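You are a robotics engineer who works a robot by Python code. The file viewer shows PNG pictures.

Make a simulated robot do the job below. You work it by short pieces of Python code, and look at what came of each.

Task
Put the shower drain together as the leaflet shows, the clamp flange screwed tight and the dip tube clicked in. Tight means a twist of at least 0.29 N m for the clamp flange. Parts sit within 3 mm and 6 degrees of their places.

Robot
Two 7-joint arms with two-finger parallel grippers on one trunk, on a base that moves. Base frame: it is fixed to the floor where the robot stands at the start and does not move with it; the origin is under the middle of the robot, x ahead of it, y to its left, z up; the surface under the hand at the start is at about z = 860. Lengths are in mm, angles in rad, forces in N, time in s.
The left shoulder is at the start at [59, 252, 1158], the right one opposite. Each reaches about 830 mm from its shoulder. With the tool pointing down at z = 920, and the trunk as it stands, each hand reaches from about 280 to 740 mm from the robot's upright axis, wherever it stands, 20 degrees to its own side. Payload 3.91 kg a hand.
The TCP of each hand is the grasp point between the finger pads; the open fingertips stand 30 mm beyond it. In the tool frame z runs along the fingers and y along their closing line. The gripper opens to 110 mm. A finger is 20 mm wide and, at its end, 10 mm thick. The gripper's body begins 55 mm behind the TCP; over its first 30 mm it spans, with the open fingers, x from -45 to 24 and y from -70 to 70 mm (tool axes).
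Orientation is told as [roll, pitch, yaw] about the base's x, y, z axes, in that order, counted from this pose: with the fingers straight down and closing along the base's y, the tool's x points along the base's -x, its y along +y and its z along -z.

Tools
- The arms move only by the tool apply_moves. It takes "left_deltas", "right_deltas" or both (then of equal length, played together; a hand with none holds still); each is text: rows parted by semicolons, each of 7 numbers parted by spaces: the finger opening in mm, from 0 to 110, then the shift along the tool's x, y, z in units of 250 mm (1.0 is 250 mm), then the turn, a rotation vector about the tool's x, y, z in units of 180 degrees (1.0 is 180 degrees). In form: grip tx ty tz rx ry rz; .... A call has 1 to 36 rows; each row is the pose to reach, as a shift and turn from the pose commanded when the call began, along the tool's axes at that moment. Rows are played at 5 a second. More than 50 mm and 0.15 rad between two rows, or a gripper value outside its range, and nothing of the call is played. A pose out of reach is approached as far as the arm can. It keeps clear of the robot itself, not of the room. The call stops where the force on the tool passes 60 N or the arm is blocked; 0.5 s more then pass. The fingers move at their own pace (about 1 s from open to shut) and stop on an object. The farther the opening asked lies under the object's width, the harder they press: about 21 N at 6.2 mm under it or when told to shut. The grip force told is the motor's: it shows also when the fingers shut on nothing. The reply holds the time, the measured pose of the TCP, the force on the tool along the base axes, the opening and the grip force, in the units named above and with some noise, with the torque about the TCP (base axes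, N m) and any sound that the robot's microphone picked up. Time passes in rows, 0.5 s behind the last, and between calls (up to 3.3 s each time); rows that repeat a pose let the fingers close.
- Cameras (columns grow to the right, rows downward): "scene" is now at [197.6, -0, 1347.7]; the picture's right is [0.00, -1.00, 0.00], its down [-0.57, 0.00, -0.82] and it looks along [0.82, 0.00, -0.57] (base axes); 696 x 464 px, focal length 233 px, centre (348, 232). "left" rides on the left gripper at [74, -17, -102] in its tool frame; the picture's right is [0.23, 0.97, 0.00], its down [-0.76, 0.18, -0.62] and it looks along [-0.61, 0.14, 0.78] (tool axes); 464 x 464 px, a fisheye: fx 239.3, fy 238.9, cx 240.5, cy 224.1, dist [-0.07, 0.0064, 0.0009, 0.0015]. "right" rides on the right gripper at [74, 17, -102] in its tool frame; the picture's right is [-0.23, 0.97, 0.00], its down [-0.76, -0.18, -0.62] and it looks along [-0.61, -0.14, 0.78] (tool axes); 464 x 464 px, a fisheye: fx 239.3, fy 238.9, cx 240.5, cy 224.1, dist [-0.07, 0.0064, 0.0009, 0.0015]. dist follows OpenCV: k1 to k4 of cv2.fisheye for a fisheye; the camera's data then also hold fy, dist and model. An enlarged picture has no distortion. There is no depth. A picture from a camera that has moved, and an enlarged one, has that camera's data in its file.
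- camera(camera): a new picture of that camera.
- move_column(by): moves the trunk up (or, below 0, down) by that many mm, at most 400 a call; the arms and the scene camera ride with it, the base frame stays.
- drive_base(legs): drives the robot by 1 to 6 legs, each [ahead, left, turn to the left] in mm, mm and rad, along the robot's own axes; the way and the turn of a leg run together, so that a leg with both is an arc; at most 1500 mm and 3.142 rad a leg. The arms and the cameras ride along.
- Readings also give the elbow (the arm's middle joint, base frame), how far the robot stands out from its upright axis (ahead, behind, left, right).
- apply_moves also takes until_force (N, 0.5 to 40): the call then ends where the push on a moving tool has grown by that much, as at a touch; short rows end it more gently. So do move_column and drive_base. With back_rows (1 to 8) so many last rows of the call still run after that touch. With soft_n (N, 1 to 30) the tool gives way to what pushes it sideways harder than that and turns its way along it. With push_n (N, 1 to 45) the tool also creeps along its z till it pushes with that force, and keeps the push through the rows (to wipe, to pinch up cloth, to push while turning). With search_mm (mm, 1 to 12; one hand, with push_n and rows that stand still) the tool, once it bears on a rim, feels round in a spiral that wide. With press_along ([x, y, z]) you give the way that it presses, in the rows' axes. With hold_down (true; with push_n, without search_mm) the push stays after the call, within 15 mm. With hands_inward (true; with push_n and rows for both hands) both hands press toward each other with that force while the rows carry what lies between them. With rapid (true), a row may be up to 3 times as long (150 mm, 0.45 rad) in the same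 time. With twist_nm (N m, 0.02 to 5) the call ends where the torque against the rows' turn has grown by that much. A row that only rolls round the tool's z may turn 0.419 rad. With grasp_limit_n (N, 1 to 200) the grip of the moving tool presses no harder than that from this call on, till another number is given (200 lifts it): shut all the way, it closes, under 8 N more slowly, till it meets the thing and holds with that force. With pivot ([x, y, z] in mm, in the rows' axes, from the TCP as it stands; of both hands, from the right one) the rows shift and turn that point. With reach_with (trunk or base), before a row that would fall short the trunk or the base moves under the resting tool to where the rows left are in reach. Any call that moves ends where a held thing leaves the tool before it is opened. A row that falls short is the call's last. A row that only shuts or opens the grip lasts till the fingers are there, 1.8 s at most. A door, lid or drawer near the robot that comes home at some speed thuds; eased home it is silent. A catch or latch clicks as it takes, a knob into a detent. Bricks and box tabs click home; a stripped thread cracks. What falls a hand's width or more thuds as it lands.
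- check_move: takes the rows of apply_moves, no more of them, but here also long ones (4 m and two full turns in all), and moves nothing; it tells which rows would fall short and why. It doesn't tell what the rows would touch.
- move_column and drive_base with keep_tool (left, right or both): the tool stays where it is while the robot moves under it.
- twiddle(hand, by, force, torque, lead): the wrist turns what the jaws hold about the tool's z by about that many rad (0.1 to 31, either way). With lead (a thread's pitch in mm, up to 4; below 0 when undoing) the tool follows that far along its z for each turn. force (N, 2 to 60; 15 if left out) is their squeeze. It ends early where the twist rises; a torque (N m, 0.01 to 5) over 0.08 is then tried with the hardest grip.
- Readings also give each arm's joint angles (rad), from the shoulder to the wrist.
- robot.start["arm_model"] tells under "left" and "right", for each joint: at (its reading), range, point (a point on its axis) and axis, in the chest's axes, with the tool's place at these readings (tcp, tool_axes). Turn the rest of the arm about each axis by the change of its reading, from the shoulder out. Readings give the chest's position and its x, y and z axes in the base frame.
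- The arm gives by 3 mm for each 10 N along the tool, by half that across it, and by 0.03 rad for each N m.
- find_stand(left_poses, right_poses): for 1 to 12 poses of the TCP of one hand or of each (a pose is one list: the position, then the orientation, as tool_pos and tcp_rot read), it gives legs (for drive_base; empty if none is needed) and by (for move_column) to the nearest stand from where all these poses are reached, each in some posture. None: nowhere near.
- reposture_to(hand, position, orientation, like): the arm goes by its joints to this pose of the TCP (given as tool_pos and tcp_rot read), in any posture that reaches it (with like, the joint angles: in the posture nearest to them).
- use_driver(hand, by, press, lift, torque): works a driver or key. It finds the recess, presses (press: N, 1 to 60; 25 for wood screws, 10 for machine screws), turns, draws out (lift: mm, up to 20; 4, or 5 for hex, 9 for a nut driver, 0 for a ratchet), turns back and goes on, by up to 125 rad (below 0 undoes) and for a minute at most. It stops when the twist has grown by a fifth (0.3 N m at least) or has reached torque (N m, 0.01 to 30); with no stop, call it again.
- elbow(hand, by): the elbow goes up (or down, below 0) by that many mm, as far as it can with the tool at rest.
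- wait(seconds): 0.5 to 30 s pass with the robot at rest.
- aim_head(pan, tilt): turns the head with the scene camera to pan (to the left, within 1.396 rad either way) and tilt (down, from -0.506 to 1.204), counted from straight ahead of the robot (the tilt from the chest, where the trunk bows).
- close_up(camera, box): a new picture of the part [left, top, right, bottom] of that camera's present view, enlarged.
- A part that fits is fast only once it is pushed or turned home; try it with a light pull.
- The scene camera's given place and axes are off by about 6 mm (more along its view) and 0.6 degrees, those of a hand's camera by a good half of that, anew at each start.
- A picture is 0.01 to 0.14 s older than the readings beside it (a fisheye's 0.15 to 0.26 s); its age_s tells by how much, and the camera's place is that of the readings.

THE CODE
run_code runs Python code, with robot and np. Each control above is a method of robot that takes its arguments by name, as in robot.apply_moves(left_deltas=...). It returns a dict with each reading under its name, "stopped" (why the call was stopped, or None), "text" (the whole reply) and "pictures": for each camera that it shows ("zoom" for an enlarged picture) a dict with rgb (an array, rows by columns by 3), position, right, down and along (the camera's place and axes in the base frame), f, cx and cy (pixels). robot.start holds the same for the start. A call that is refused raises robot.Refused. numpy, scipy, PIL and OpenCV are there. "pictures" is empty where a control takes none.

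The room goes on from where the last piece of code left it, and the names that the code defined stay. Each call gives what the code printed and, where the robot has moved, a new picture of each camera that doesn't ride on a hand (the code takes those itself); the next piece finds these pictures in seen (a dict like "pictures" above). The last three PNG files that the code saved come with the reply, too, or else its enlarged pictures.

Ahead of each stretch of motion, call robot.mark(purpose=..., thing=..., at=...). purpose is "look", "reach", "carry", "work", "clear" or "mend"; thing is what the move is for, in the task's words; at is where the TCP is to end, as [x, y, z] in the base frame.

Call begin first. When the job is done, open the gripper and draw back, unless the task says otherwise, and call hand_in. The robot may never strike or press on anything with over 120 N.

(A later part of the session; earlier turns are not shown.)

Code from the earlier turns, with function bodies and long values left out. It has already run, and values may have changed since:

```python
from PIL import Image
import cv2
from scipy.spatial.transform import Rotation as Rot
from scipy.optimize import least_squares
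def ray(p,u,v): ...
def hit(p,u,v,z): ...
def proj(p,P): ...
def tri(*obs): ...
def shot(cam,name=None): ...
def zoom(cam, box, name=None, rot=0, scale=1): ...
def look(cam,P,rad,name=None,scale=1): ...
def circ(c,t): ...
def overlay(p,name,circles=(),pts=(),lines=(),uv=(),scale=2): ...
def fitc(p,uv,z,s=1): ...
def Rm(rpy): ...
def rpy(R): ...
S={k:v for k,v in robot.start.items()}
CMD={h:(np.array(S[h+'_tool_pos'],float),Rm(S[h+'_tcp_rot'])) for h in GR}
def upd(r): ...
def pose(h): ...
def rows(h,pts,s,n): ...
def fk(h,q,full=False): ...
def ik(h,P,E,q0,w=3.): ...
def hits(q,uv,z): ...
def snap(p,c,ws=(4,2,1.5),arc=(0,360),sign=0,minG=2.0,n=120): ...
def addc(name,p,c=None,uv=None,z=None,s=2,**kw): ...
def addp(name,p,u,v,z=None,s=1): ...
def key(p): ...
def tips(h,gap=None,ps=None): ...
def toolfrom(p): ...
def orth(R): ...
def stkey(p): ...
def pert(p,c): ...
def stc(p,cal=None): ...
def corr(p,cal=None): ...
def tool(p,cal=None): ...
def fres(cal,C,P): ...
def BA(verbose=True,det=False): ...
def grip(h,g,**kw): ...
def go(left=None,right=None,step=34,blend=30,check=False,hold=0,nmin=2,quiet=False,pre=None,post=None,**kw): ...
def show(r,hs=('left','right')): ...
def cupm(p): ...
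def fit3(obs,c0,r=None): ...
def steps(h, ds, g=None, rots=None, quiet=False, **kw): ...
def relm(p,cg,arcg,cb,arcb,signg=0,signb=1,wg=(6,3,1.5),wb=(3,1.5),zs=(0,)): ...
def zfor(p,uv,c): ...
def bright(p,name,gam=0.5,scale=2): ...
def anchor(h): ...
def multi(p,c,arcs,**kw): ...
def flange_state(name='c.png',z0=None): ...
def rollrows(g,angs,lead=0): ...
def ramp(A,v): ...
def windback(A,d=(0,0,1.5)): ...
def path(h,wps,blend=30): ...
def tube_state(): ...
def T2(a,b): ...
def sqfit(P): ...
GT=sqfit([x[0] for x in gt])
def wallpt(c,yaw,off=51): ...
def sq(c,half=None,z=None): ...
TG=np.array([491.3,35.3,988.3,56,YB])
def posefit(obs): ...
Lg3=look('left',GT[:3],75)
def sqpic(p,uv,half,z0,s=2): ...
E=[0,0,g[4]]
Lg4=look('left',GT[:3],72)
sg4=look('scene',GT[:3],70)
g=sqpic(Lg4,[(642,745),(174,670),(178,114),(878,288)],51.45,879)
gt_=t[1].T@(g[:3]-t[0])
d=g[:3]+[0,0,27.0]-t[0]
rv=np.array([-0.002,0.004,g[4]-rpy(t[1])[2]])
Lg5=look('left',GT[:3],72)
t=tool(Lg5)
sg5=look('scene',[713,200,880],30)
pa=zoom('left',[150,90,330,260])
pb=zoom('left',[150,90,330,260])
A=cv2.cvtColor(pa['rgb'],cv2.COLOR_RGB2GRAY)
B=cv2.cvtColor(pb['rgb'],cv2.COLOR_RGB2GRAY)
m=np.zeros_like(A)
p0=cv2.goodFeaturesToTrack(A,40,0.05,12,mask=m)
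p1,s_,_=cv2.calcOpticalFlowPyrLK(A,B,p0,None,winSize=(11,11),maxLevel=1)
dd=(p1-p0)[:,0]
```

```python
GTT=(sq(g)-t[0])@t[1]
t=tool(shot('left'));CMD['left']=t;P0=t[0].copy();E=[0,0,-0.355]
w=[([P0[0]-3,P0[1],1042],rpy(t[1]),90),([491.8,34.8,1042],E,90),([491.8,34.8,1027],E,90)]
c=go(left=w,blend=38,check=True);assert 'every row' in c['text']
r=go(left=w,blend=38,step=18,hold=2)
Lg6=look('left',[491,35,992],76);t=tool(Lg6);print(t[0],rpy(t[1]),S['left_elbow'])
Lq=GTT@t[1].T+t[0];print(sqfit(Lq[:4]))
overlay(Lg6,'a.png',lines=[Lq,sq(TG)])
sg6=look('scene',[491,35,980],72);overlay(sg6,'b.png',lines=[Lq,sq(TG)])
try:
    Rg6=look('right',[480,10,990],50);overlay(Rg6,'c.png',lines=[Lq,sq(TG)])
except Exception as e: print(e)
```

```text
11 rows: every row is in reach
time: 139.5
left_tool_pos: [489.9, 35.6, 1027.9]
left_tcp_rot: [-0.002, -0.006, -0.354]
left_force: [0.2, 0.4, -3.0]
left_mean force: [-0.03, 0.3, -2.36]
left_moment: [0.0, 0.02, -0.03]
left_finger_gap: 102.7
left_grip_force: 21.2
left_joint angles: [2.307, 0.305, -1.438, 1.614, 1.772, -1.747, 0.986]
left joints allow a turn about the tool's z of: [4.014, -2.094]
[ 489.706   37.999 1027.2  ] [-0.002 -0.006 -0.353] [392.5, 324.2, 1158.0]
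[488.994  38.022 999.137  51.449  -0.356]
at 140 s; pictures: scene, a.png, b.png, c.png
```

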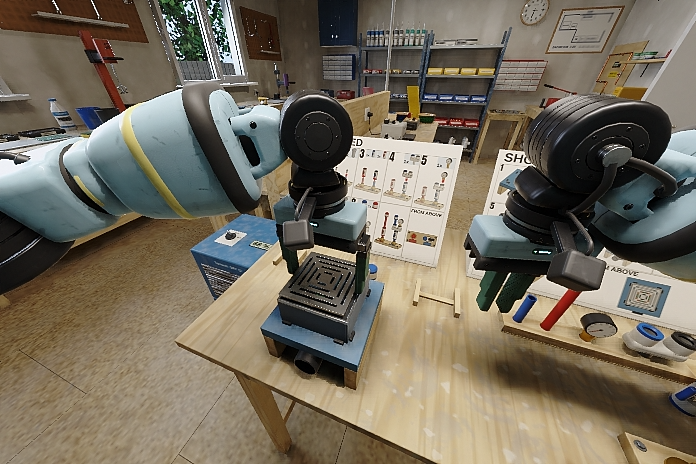

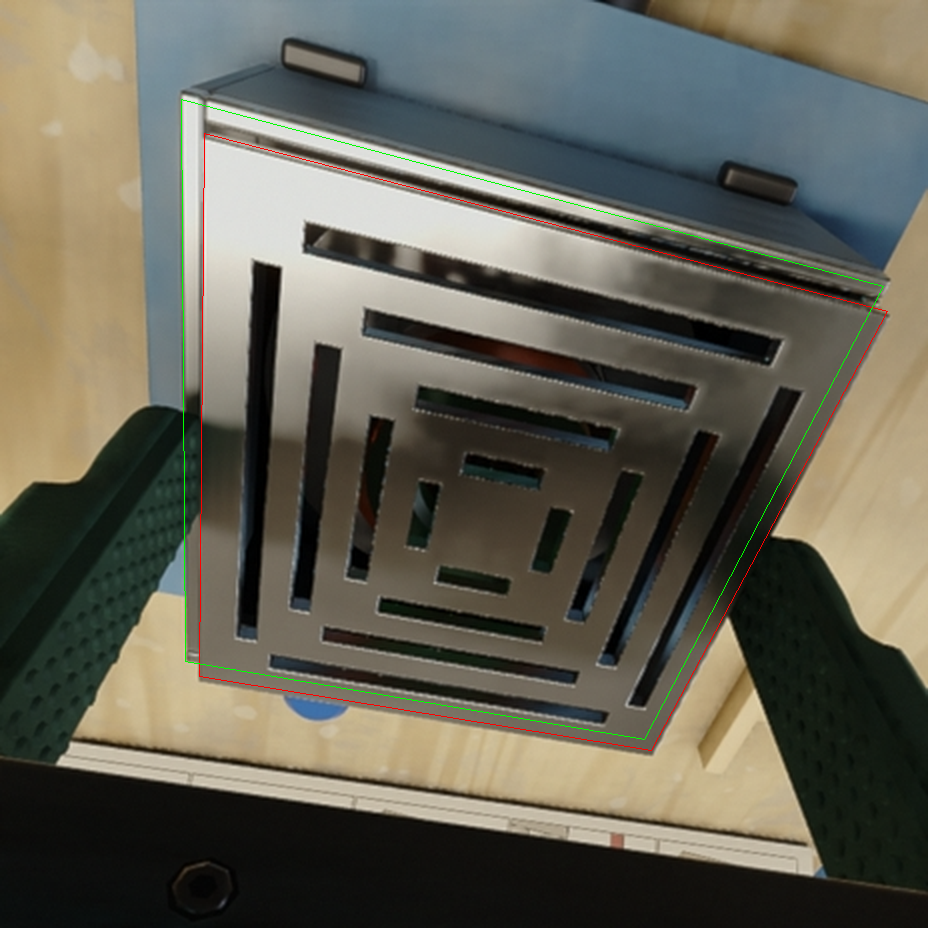

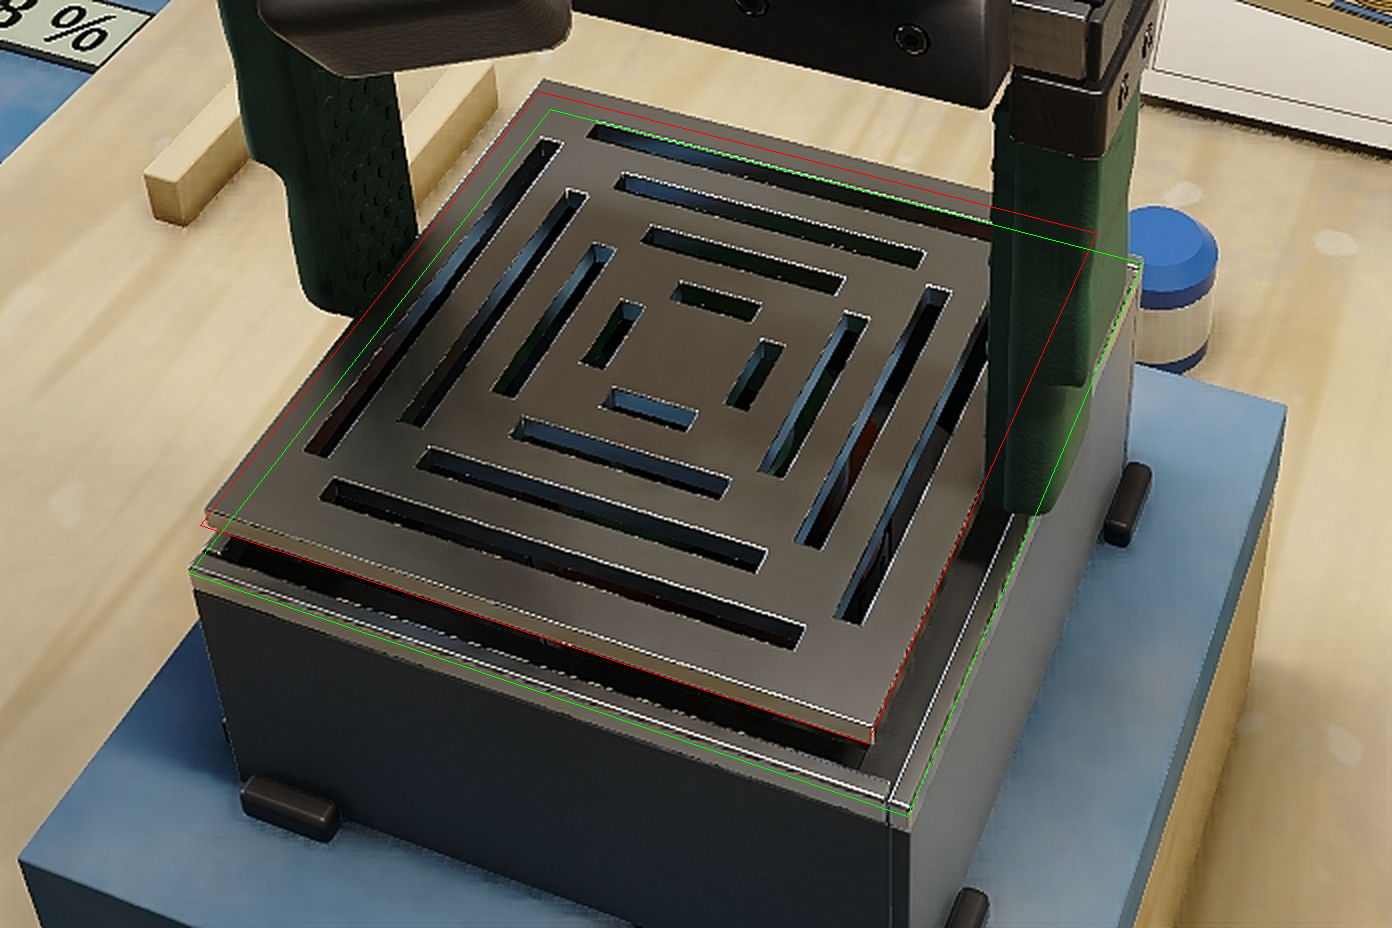

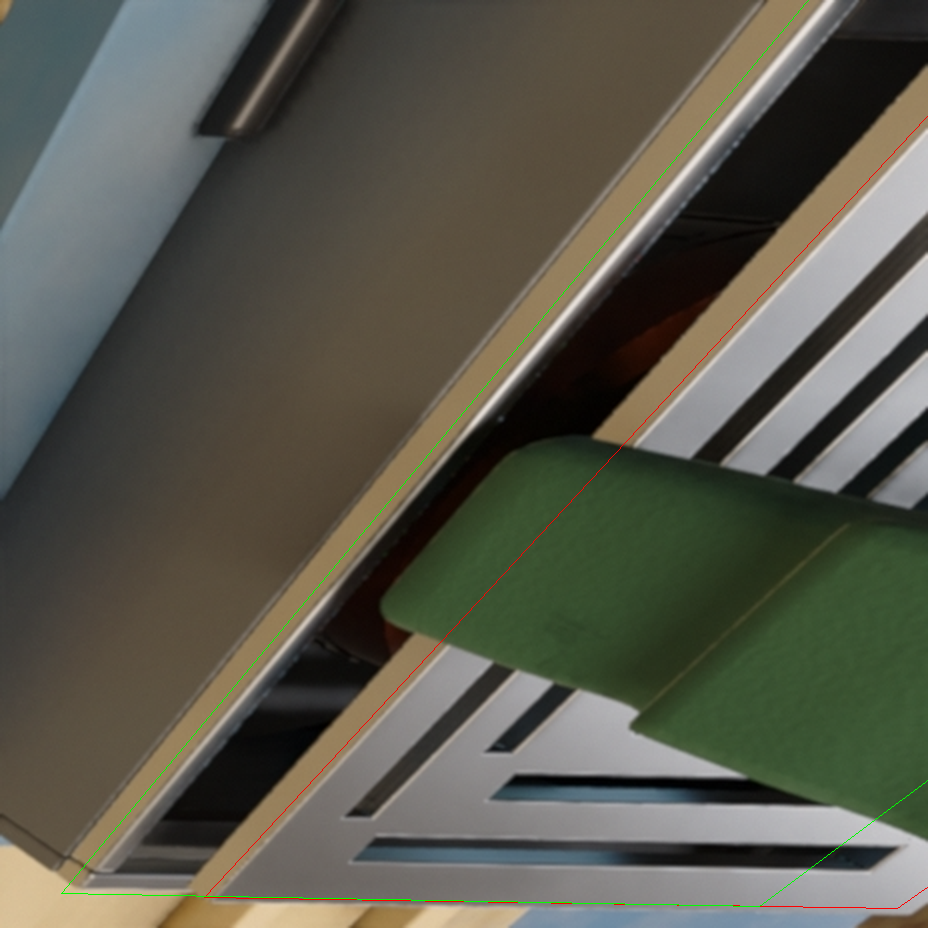

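```python
def sqfit2(p,obs,half,c0,z=None):
    q=corr(p)
    def f(x):
        P=sq(np.array([x[0],x[1],x[2] if z is None else z,half,x[3]]));return np.concatenate([proj(q,P[i])[0]-np.array(uv)/2 for i,uv in obs.items()]+[[(x[2]-c0[2])*1e-3]])
    r=least_squares(f,c0[[0,1,2,4]]);return r.x,round(r.cost,2)
gl={0:(652,753),1:(199,680),2:(203,138),3:(888,315)};fl_={1:(186,661),2:(181,92),3:(888,278)}
gs={0:(543,79),3:(205,510),2:(874,726)};fs={3:(188,566),2:(910,806),1:(1143,257)}
for p,a,b in ((Lg6,gl,fl_),(sg6,gs,fs)):
    A=sqfit2(p,a,51.45,TG);B=sqfit2(p,b,56,TG);print(p['cam'],A,B,A[0]-B[0])
    for dz in (9,10,11): print('   ',dz,(sqfit2(p,a,51.45,TG,989.2+dz)[0]-sqfit2(p,b,56,TG,989.2)[0]))
```

```text
left (array([489.363,  37.876, 999.746,  -0.354]), np.float64(0.55)) (array([490.26 ,  35.881, 988.678,  -0.353]), np.float64(0.33)) [-0.897  1.995 11.068 -0.001]
    9 [-0.482  1.884  0.    -0.001]
    10 [-0.709  1.931  0.    -0.001]
    11 [-0.933  1.977  0.    -0.001]
scene (array([ 489.915,   37.197, 1001.218,   -0.355]), np.float64(0.73)) (array([491.659,  35.255, 989.739,  -0.356]), np.float64(0.98)) [-1.744  1.943 11.479  0.001]
    9 [0.335 2.452 0.    0.002]
    10 [-0.488  2.267  0.     0.001]
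    11 [-1.311  2.082  0.     0.001]
at 140 s; pictures: none, as the robot has not moved
```

```python
r=steps('left',[[0.7,-1.2,-2],[1.1,-2,-4],[1.1,-2,-4.5],[1.1,-2,-4.5]])
Lg7=look('left',[491,35,992],76);t=tool(Lg7);print(t[0],rpy(t[1]))
Lq=GTT@t[1].T+t[0];print(sqfit(Lq[:4]))
overlay(Lg7,'a.png')
sg7=look('scene',[491,35,980],72);overlay(sg7,'b.png')
```

```text
time: 140.4
left_tool_pos: [489.3, 34.7, 1022.8]
left_tcp_rot: [-0.002, -0.006, -0.354]
left_force: [-0.2, 0.7, -3.5]
left_moment: [-0.02, 0.02, 0.01]
left_finger_gap: 102.7
left_grip_force: 20.7
left_joint angles: [2.299, 0.3, -1.443, 1.614, 1.763, -1.74, 0.988]
left joints allow a turn about the tool's z of: [4.014, -2.094]
[ 490.8     35.797 1022.002] [-0.001 -0.004 -0.352]
[490.058  35.868 993.94   51.45   -0.355]
at 140 s; pictures: scene, a.png, b.png
```

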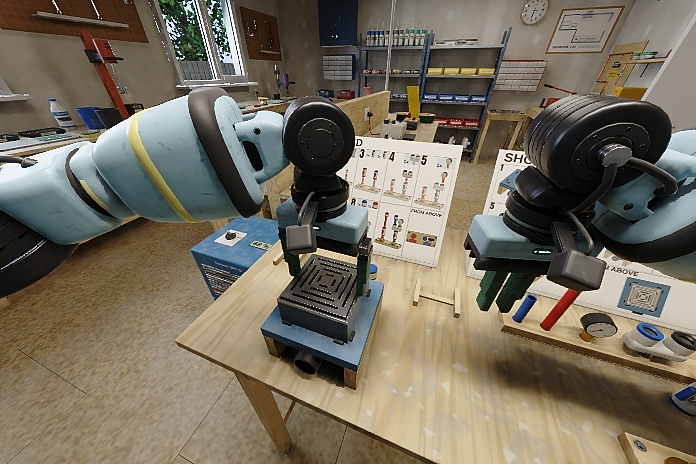

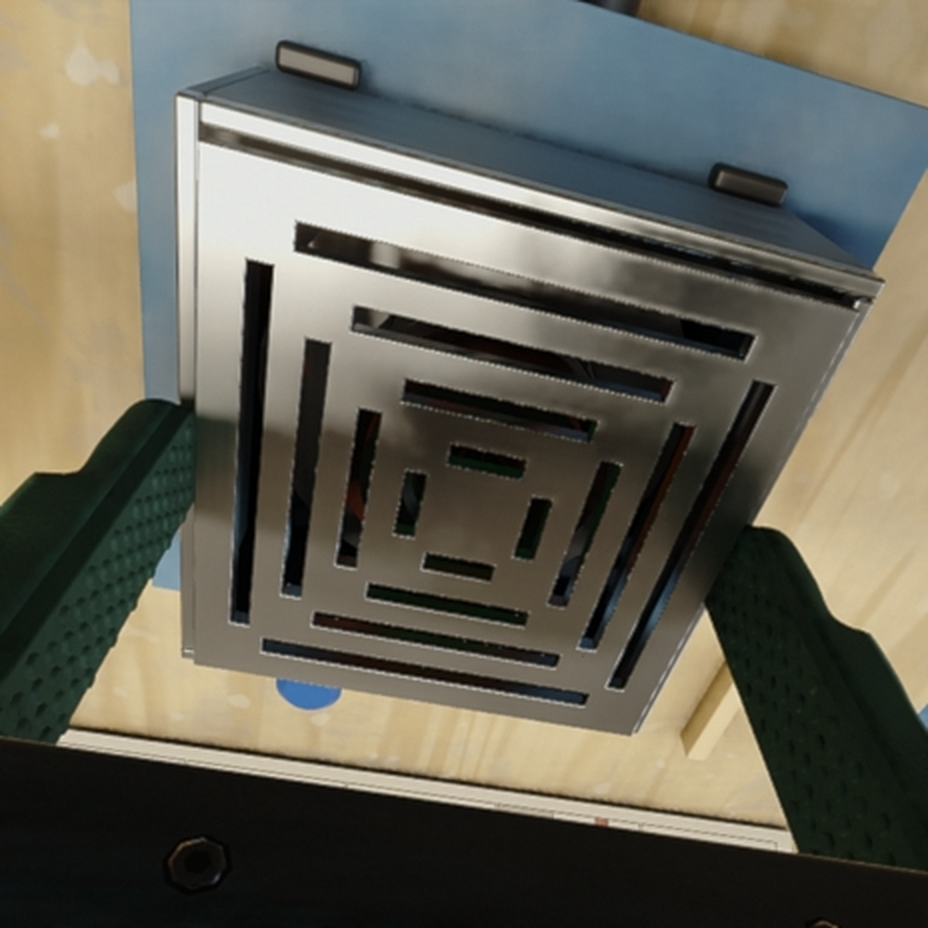

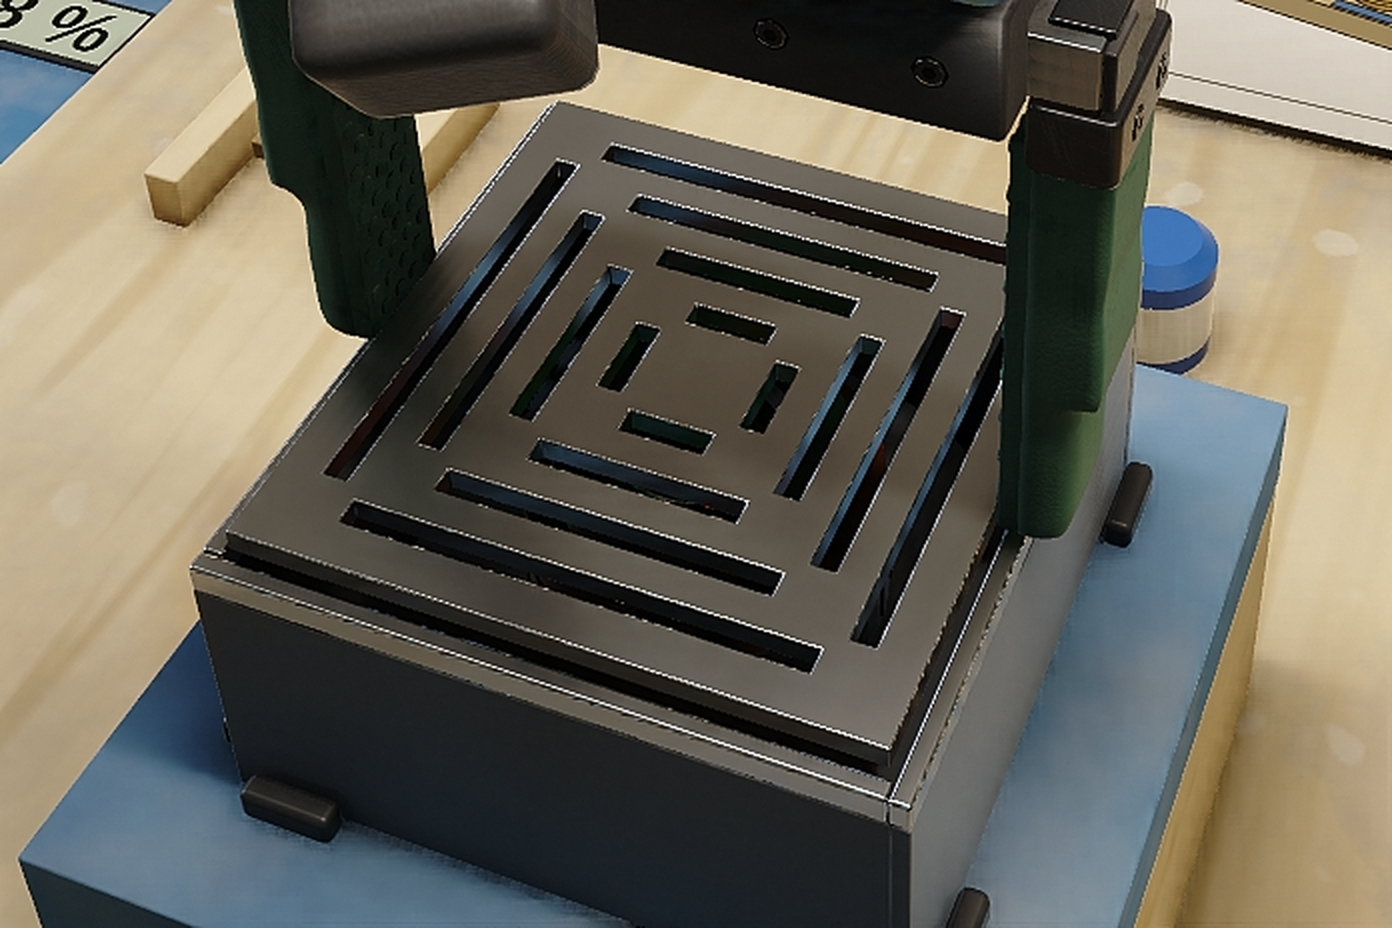

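```python
gl={0:(632,735),1:(194,664),2:(197,140),3:(862,311)};fl_={1:(182,657),2:(175,95),3:(885,282)}
gs={0:(557,100),3:(225,531),2:(892,749)}
offs=[]
for p,a,b in ((Lg7,gl,fl_),(sg7,gs,fs)):
    A=sqfit2(p,a,51.45,TG);B=sqfit2(p,b,56,TG);print(p['cam'],A[0]-B[0],A[1],B[1])
    o=sqfit2(p,a,51.45,TG,989.2+6)[0]-sqfit2(p,b,56,TG,989.2)[0];print('   ',o);offs.append(o[:2])
o=np.mean(offs,0);assert np.abs(o).max()<1
zs=[0.8,1.8,2.7,3.5,4.2,4.9,5.6,6.3,7,7.7]
r=steps('left',[[-o[0],-o[1],-z] for z in zs],until_force=4)
sg8=look('scene',[491,35,980],72);overlay(sg8,'b.png')
overlay(look('left',[491,35,992],76),'a.png')
overlay(look('right',[480,10,990],50),'c.png')
```

```text
left [-0.643  0.32   6.167 -0.001] 0.07 0.37
    [-0.617  0.31   0.    -0.001]
scene [-2.13  -0.341  7.228  0.001] 0.06 0.99
    [-1.106 -0.083  0.     0.002]
time: 142.2
left_tool_pos: [491.7, 34.2, 1020.8]
left_tcp_rot: [0.0, -0.009, -0.354]
left_force: [-0.5, 0.3, -2.4]
left_moment: [0.01, -0.03, -0.01]
left_finger_gap: 102.7
left_grip_force: 21.1
left_joint angles: [2.293, 0.302, -1.445, 1.618, 1.754, -1.737, 0.988]
left joints allow a turn about the tool's z of: [4.014, -2.094]
stopped in row 6 (left hand): the force on the tool changed by as much as was asked; the commanded pose now lies on the row's line, as far along as the tool got
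at 142 s; pictures: scene, b.png, a.png, c.png
```

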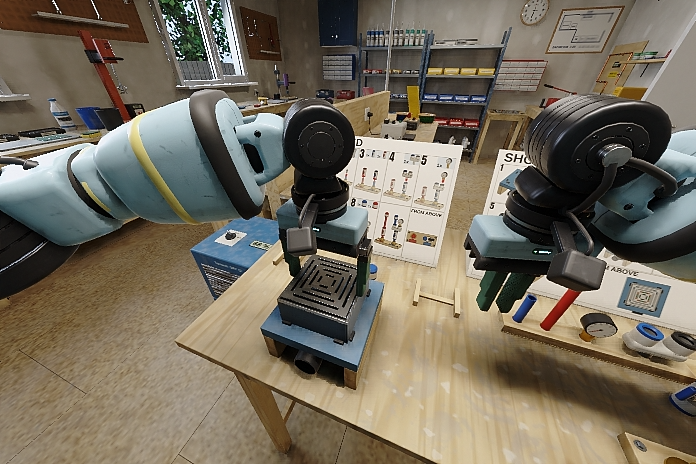

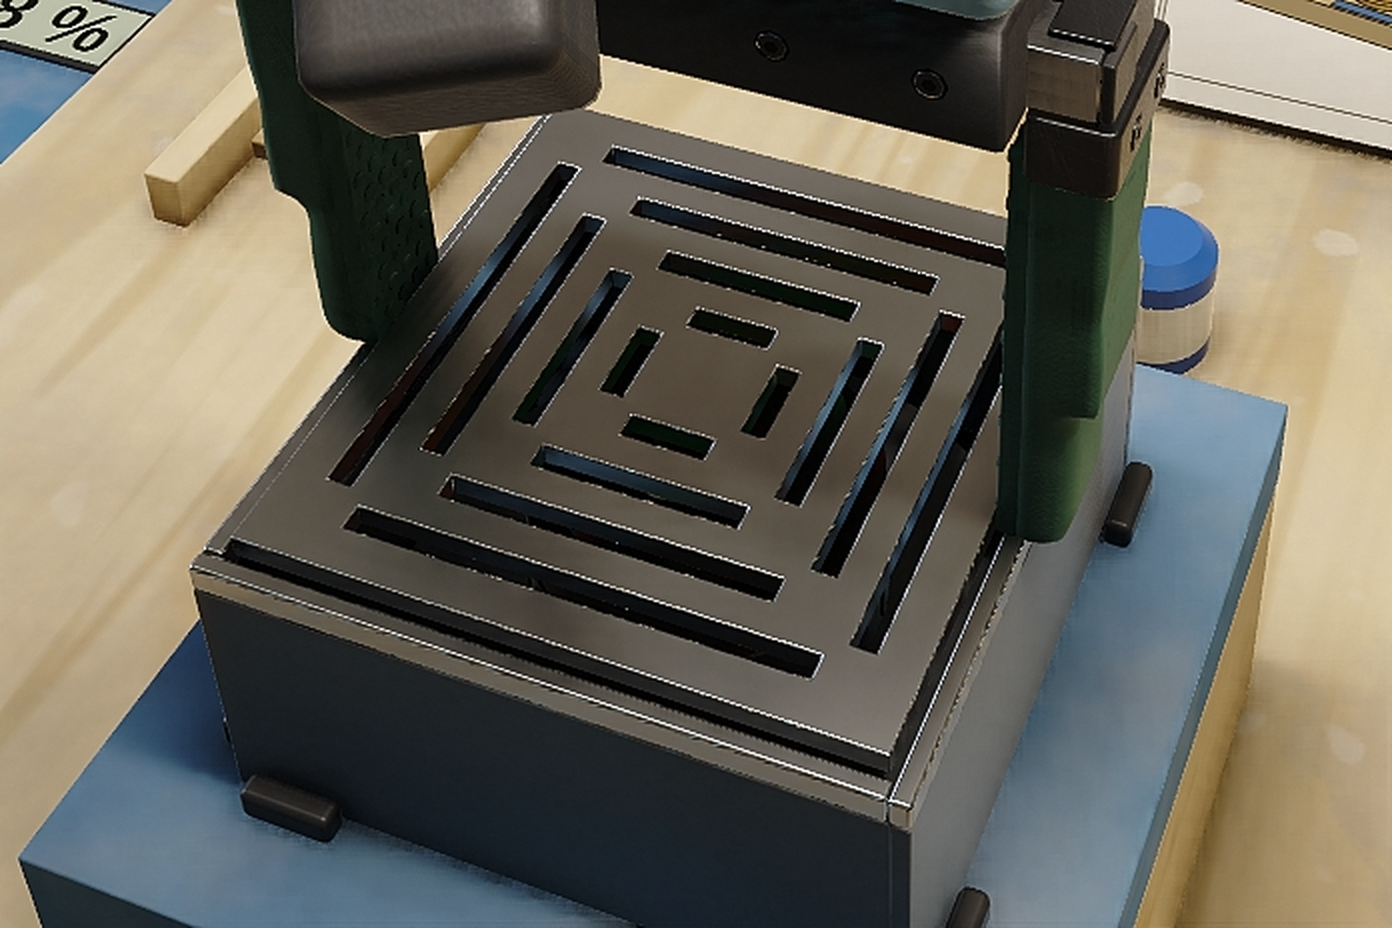

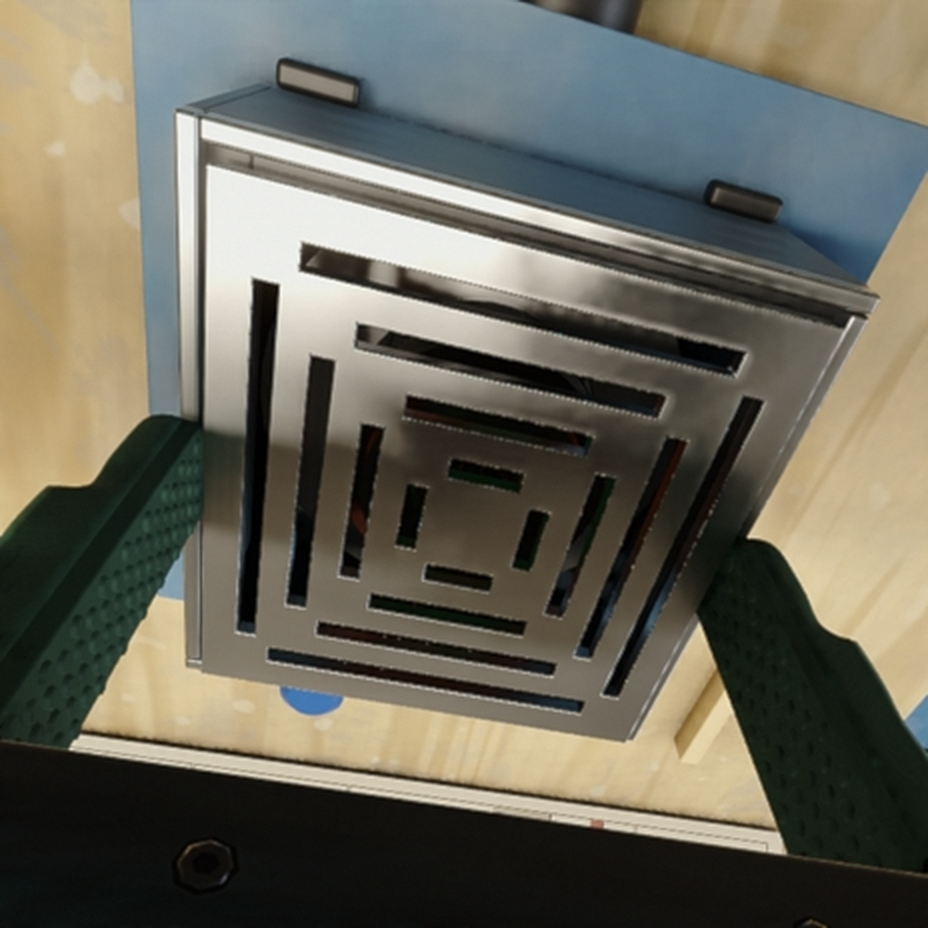

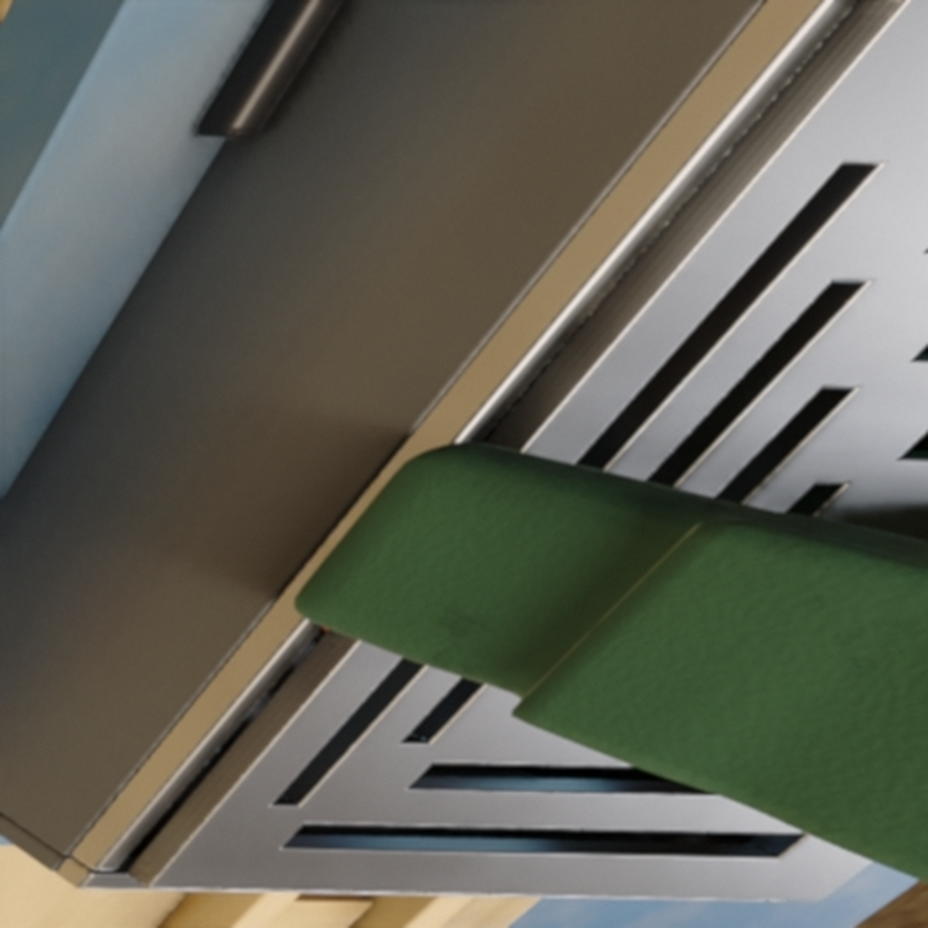

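```python
Lg8=look('left',[491,35,992],76);Rg8=look('right',[480,10,990],50)
gl={0:(627,742),1:(201,673),2:(206,164),3:(851,328)};fl_={1:(186,668),2:(175,110),3:(880,297)}
A=sqfit2(Lg8,gl,51.45,TG);B=sqfit2(Lg8,fl_,56,TG);print(A[0]-B[0],A[1],B[1])
Rz=Rot.from_euler('z',0.355).as_matrix()
print('in frame axes',Rz@(A[0]-B[0])[:3])
def pnp(p,obs,half,c0):
    q=corr(p);P0=sq(np.array([0,0,0,half,-0.355]))
    def f(x): 
        P=Rot.from_rotvec(x[3:]).apply(P0)+x[:3];return np.concatenate([proj(q,P[i])[0]-np.array(uv)/2 for i,uv in obs.items()])
    r=least_squares(f,np.r_[c0[:3],0,0,0]);return r.x[:3],Rz@r.x[3:],r.cost
print('now',pnp(Lg8,gl,51.45,TG),'before',pnp(Lg7,{0:(632,735),1:(194,664),2:(197,140),3:(862,311)},51.45,TG))
C=sq(TG)
overlay(look('right',C[1]+[-5,5,2],14),'a.png')
overlay(look('scene',C[2]+[5,3,2],14),'b.png')
overlay(look('left',C[1]+[-5,5,2],14),'c.png')
```

```text
[ 0.634  0.4    4.221 -0.001] 2.56 0.01
in frame axes [0.455 0.595 4.221]
now (array([492.739,  35.771, 994.136]), array([-0.002, -0.013,  0.   ]), np.float64(0.5364368667856648)) before (array([490.187,  36.032, 995.264]), array([-0.002, -0.001,  0.001]), np.float64(0.02772038061573319))
at 142 s; pictures: a.png, b.png, c.png
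```

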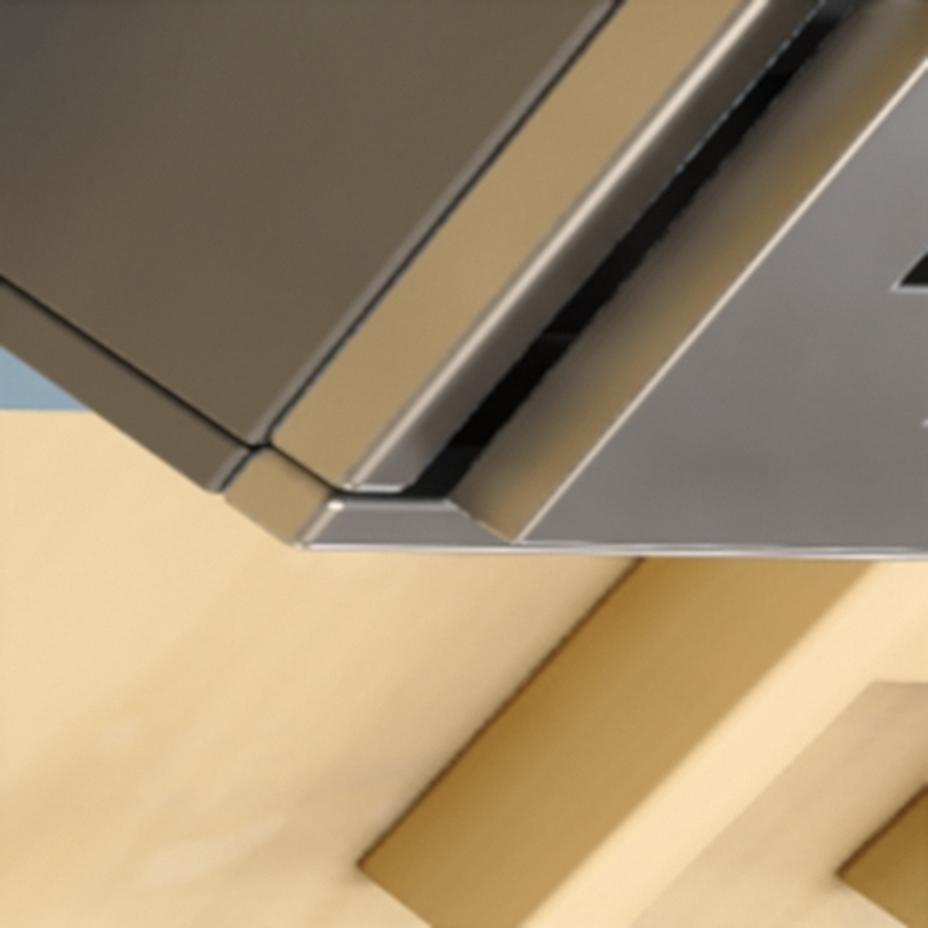

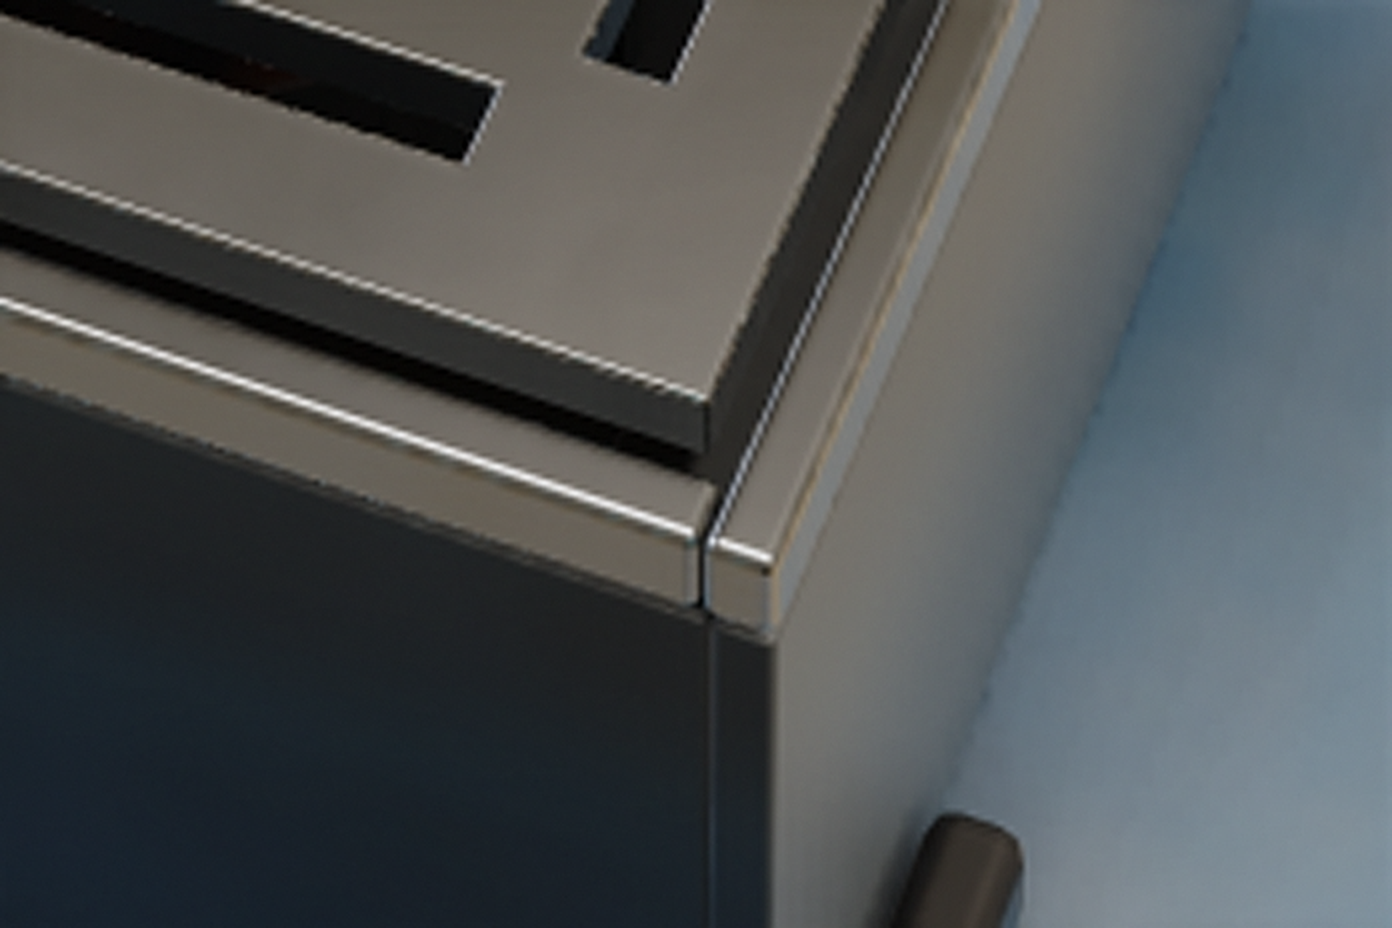

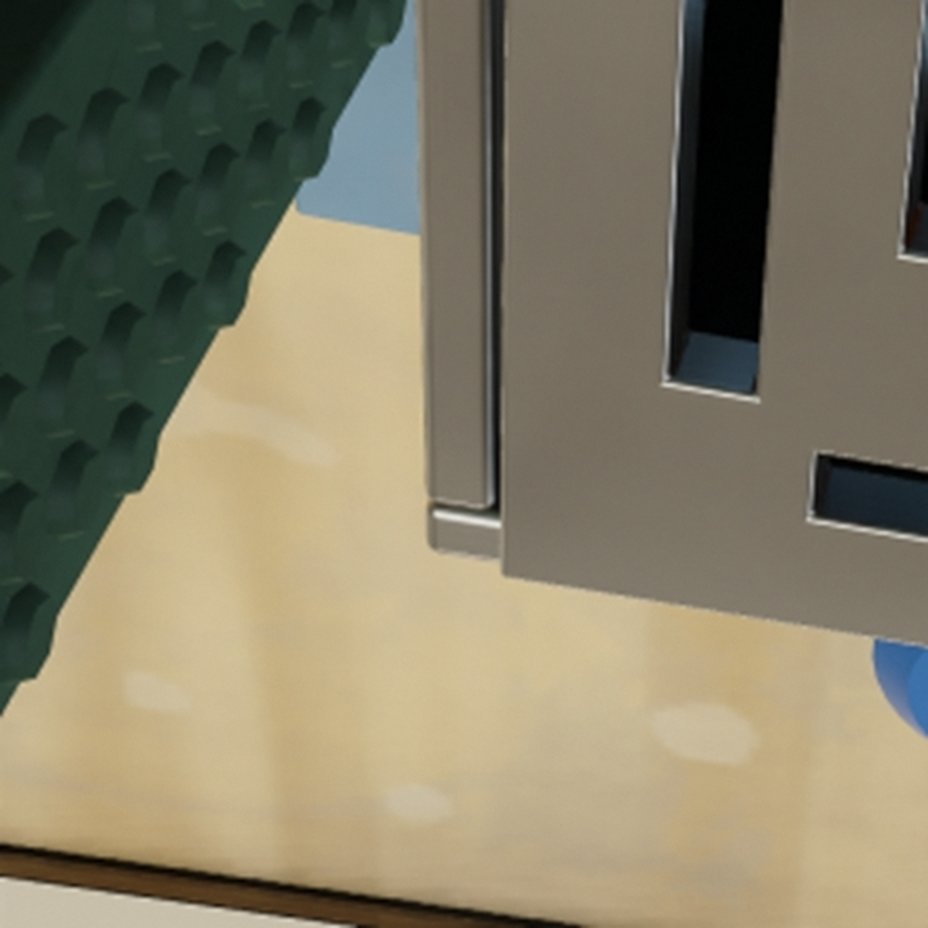

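```python
ds=[[-0.8,0.05,0],[-1.35,0.1,0]]+[[-1.35,0.1,-z] for z in (0.6,1.2,1.8,2.4,3,3.6,4.2,4.8,5.4,6)]
r=steps('left',ds,until_force=4)
overlay(look('right',[480,10,990],50),'a.png')
overlay(look('scene',[491,35,980],72),'b.png')
Lg9=look('left',[491,35,992],76);overlay(Lg9,'c.png')
```

```text
time: 143.9
left_tool_pos: [490.2, 36.1, 1019.6]
left_tcp_rot: [-0.002, -0.004, -0.359]
left_force: [-0.3, 0.7, -2.2]
left_moment: [0.02, -0.02, 0.0]
left_finger_gap: 102.7
left_grip_force: 21.1
left_joint angles: [2.292, 0.302, -1.442, 1.616, 1.758, -1.74, 0.983]
left joints allow a turn about the tool's z of: [4.014, -2.094]
stopped in row 6 (left hand): the force on the tool changed by as much as was asked; the commanded pose now lies on the row's line, as far along as the tool got
at 144 s; pictures: scene, a.png, b.png, c.png
```

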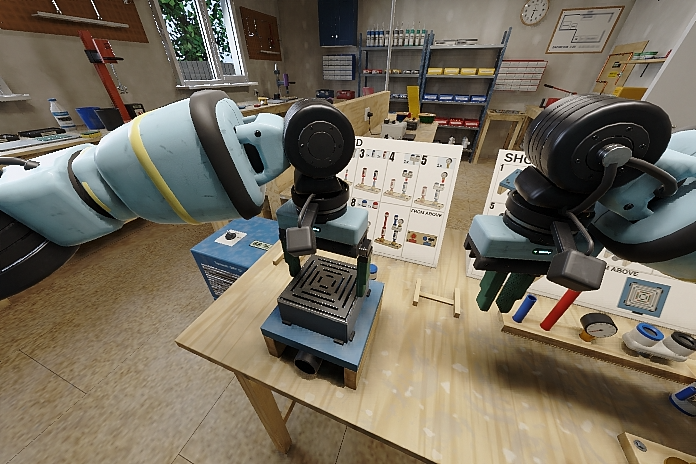

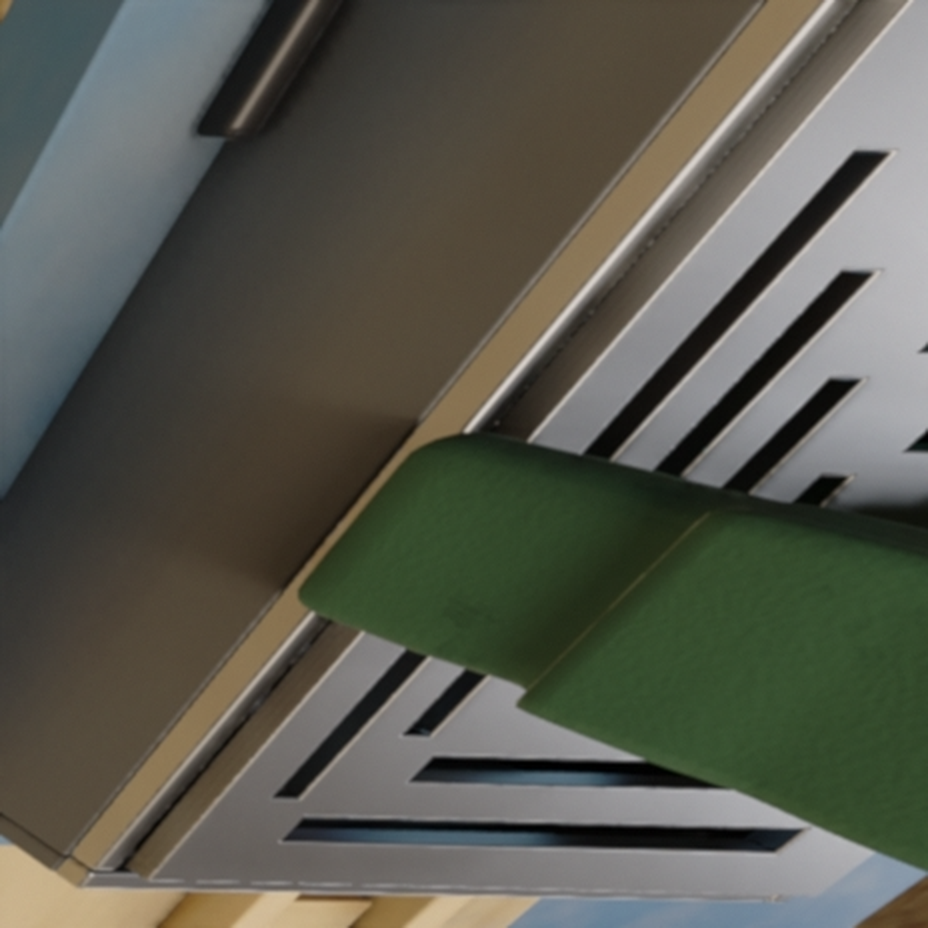

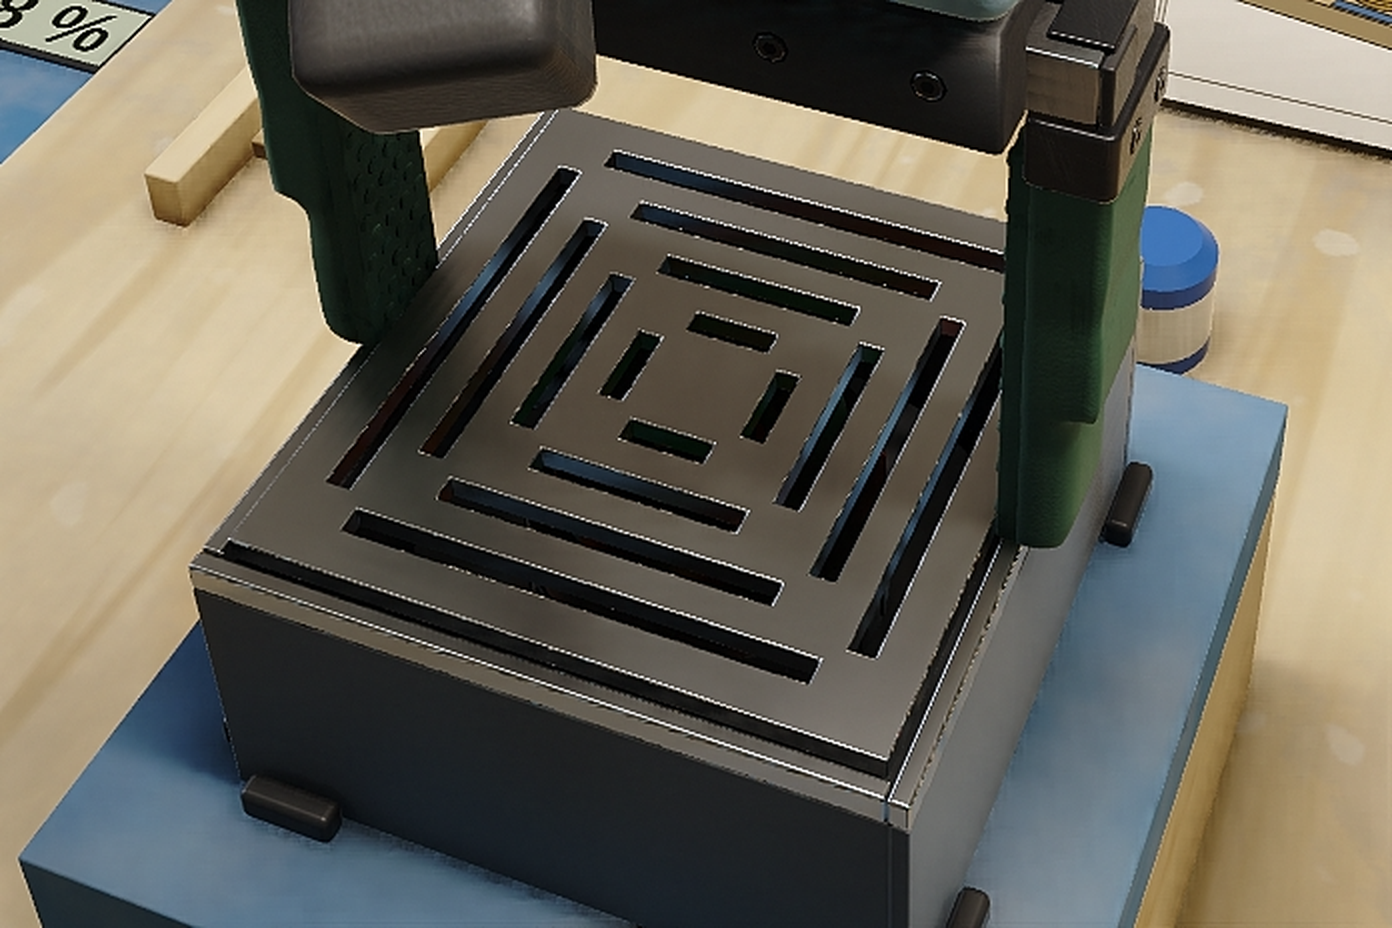

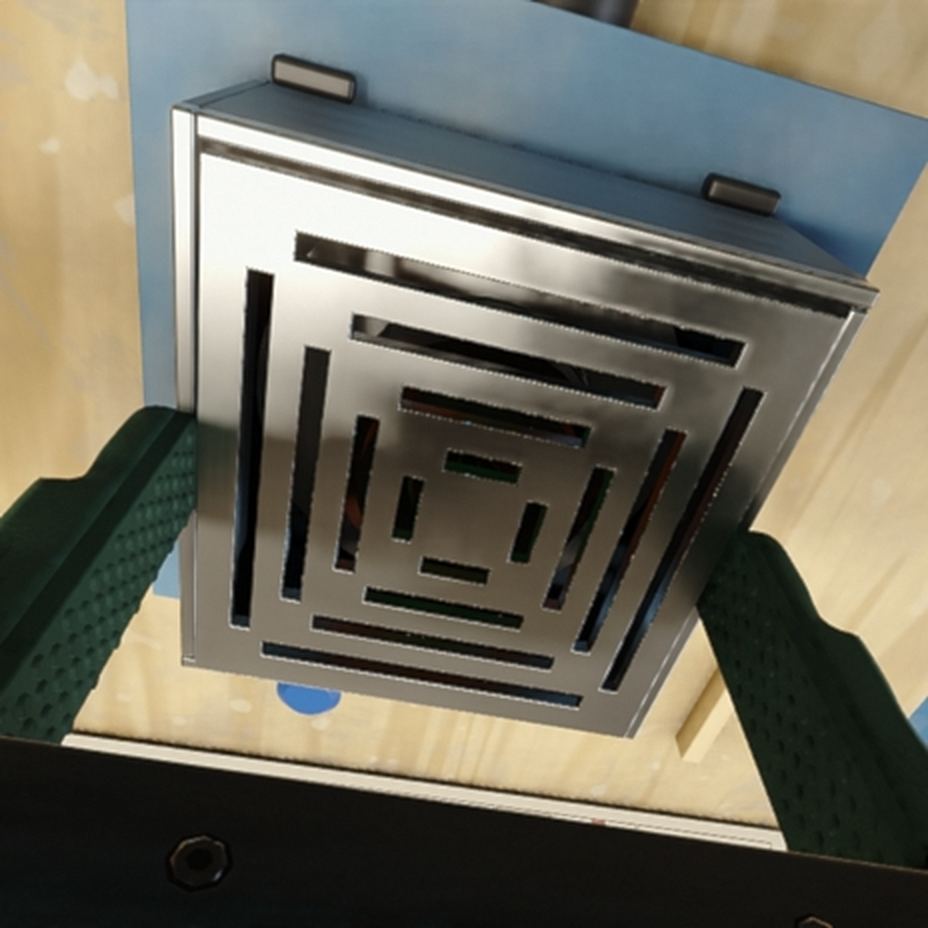

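```python
gl={0:(627,738),1:(196,667),2:(200,153),3:(850,319)};fl_={1:(182,664),2:(171,106),3:(880,291)}
A=sqfit2(Lg9,gl,51.45,TG);B=sqfit2(Lg9,fl_,56,TG);print(A[0]-B[0],A[1],B[1],'frame axes',Rz@(A[0]-B[0])[:3]);P=pnp(Lg9,gl,51.45,TG);print(P,Rz@(P[0]-B[0][:3]))
overlay(look('left',C[3]+[3,-7,2],14),'a.png')
overlay(look('scene',C[3]+[5,-5,2],14),'b.png')
overlay(look('right',C[1]+[-5,5,2],14),'c.png')
```

```text
[-0.053  0.306  4.204 -0.002] 2.18 0.13 frame axes [-0.156  0.268  4.204]
(array([491.71 ,  35.419, 993.985]), array([ 0.003, -0.014, -0.003]), np.float64(0.1279437389665618)) [-0.145  0.245  4.07 ]
at 144 s; pictures: a.png, b.png, c.png
```

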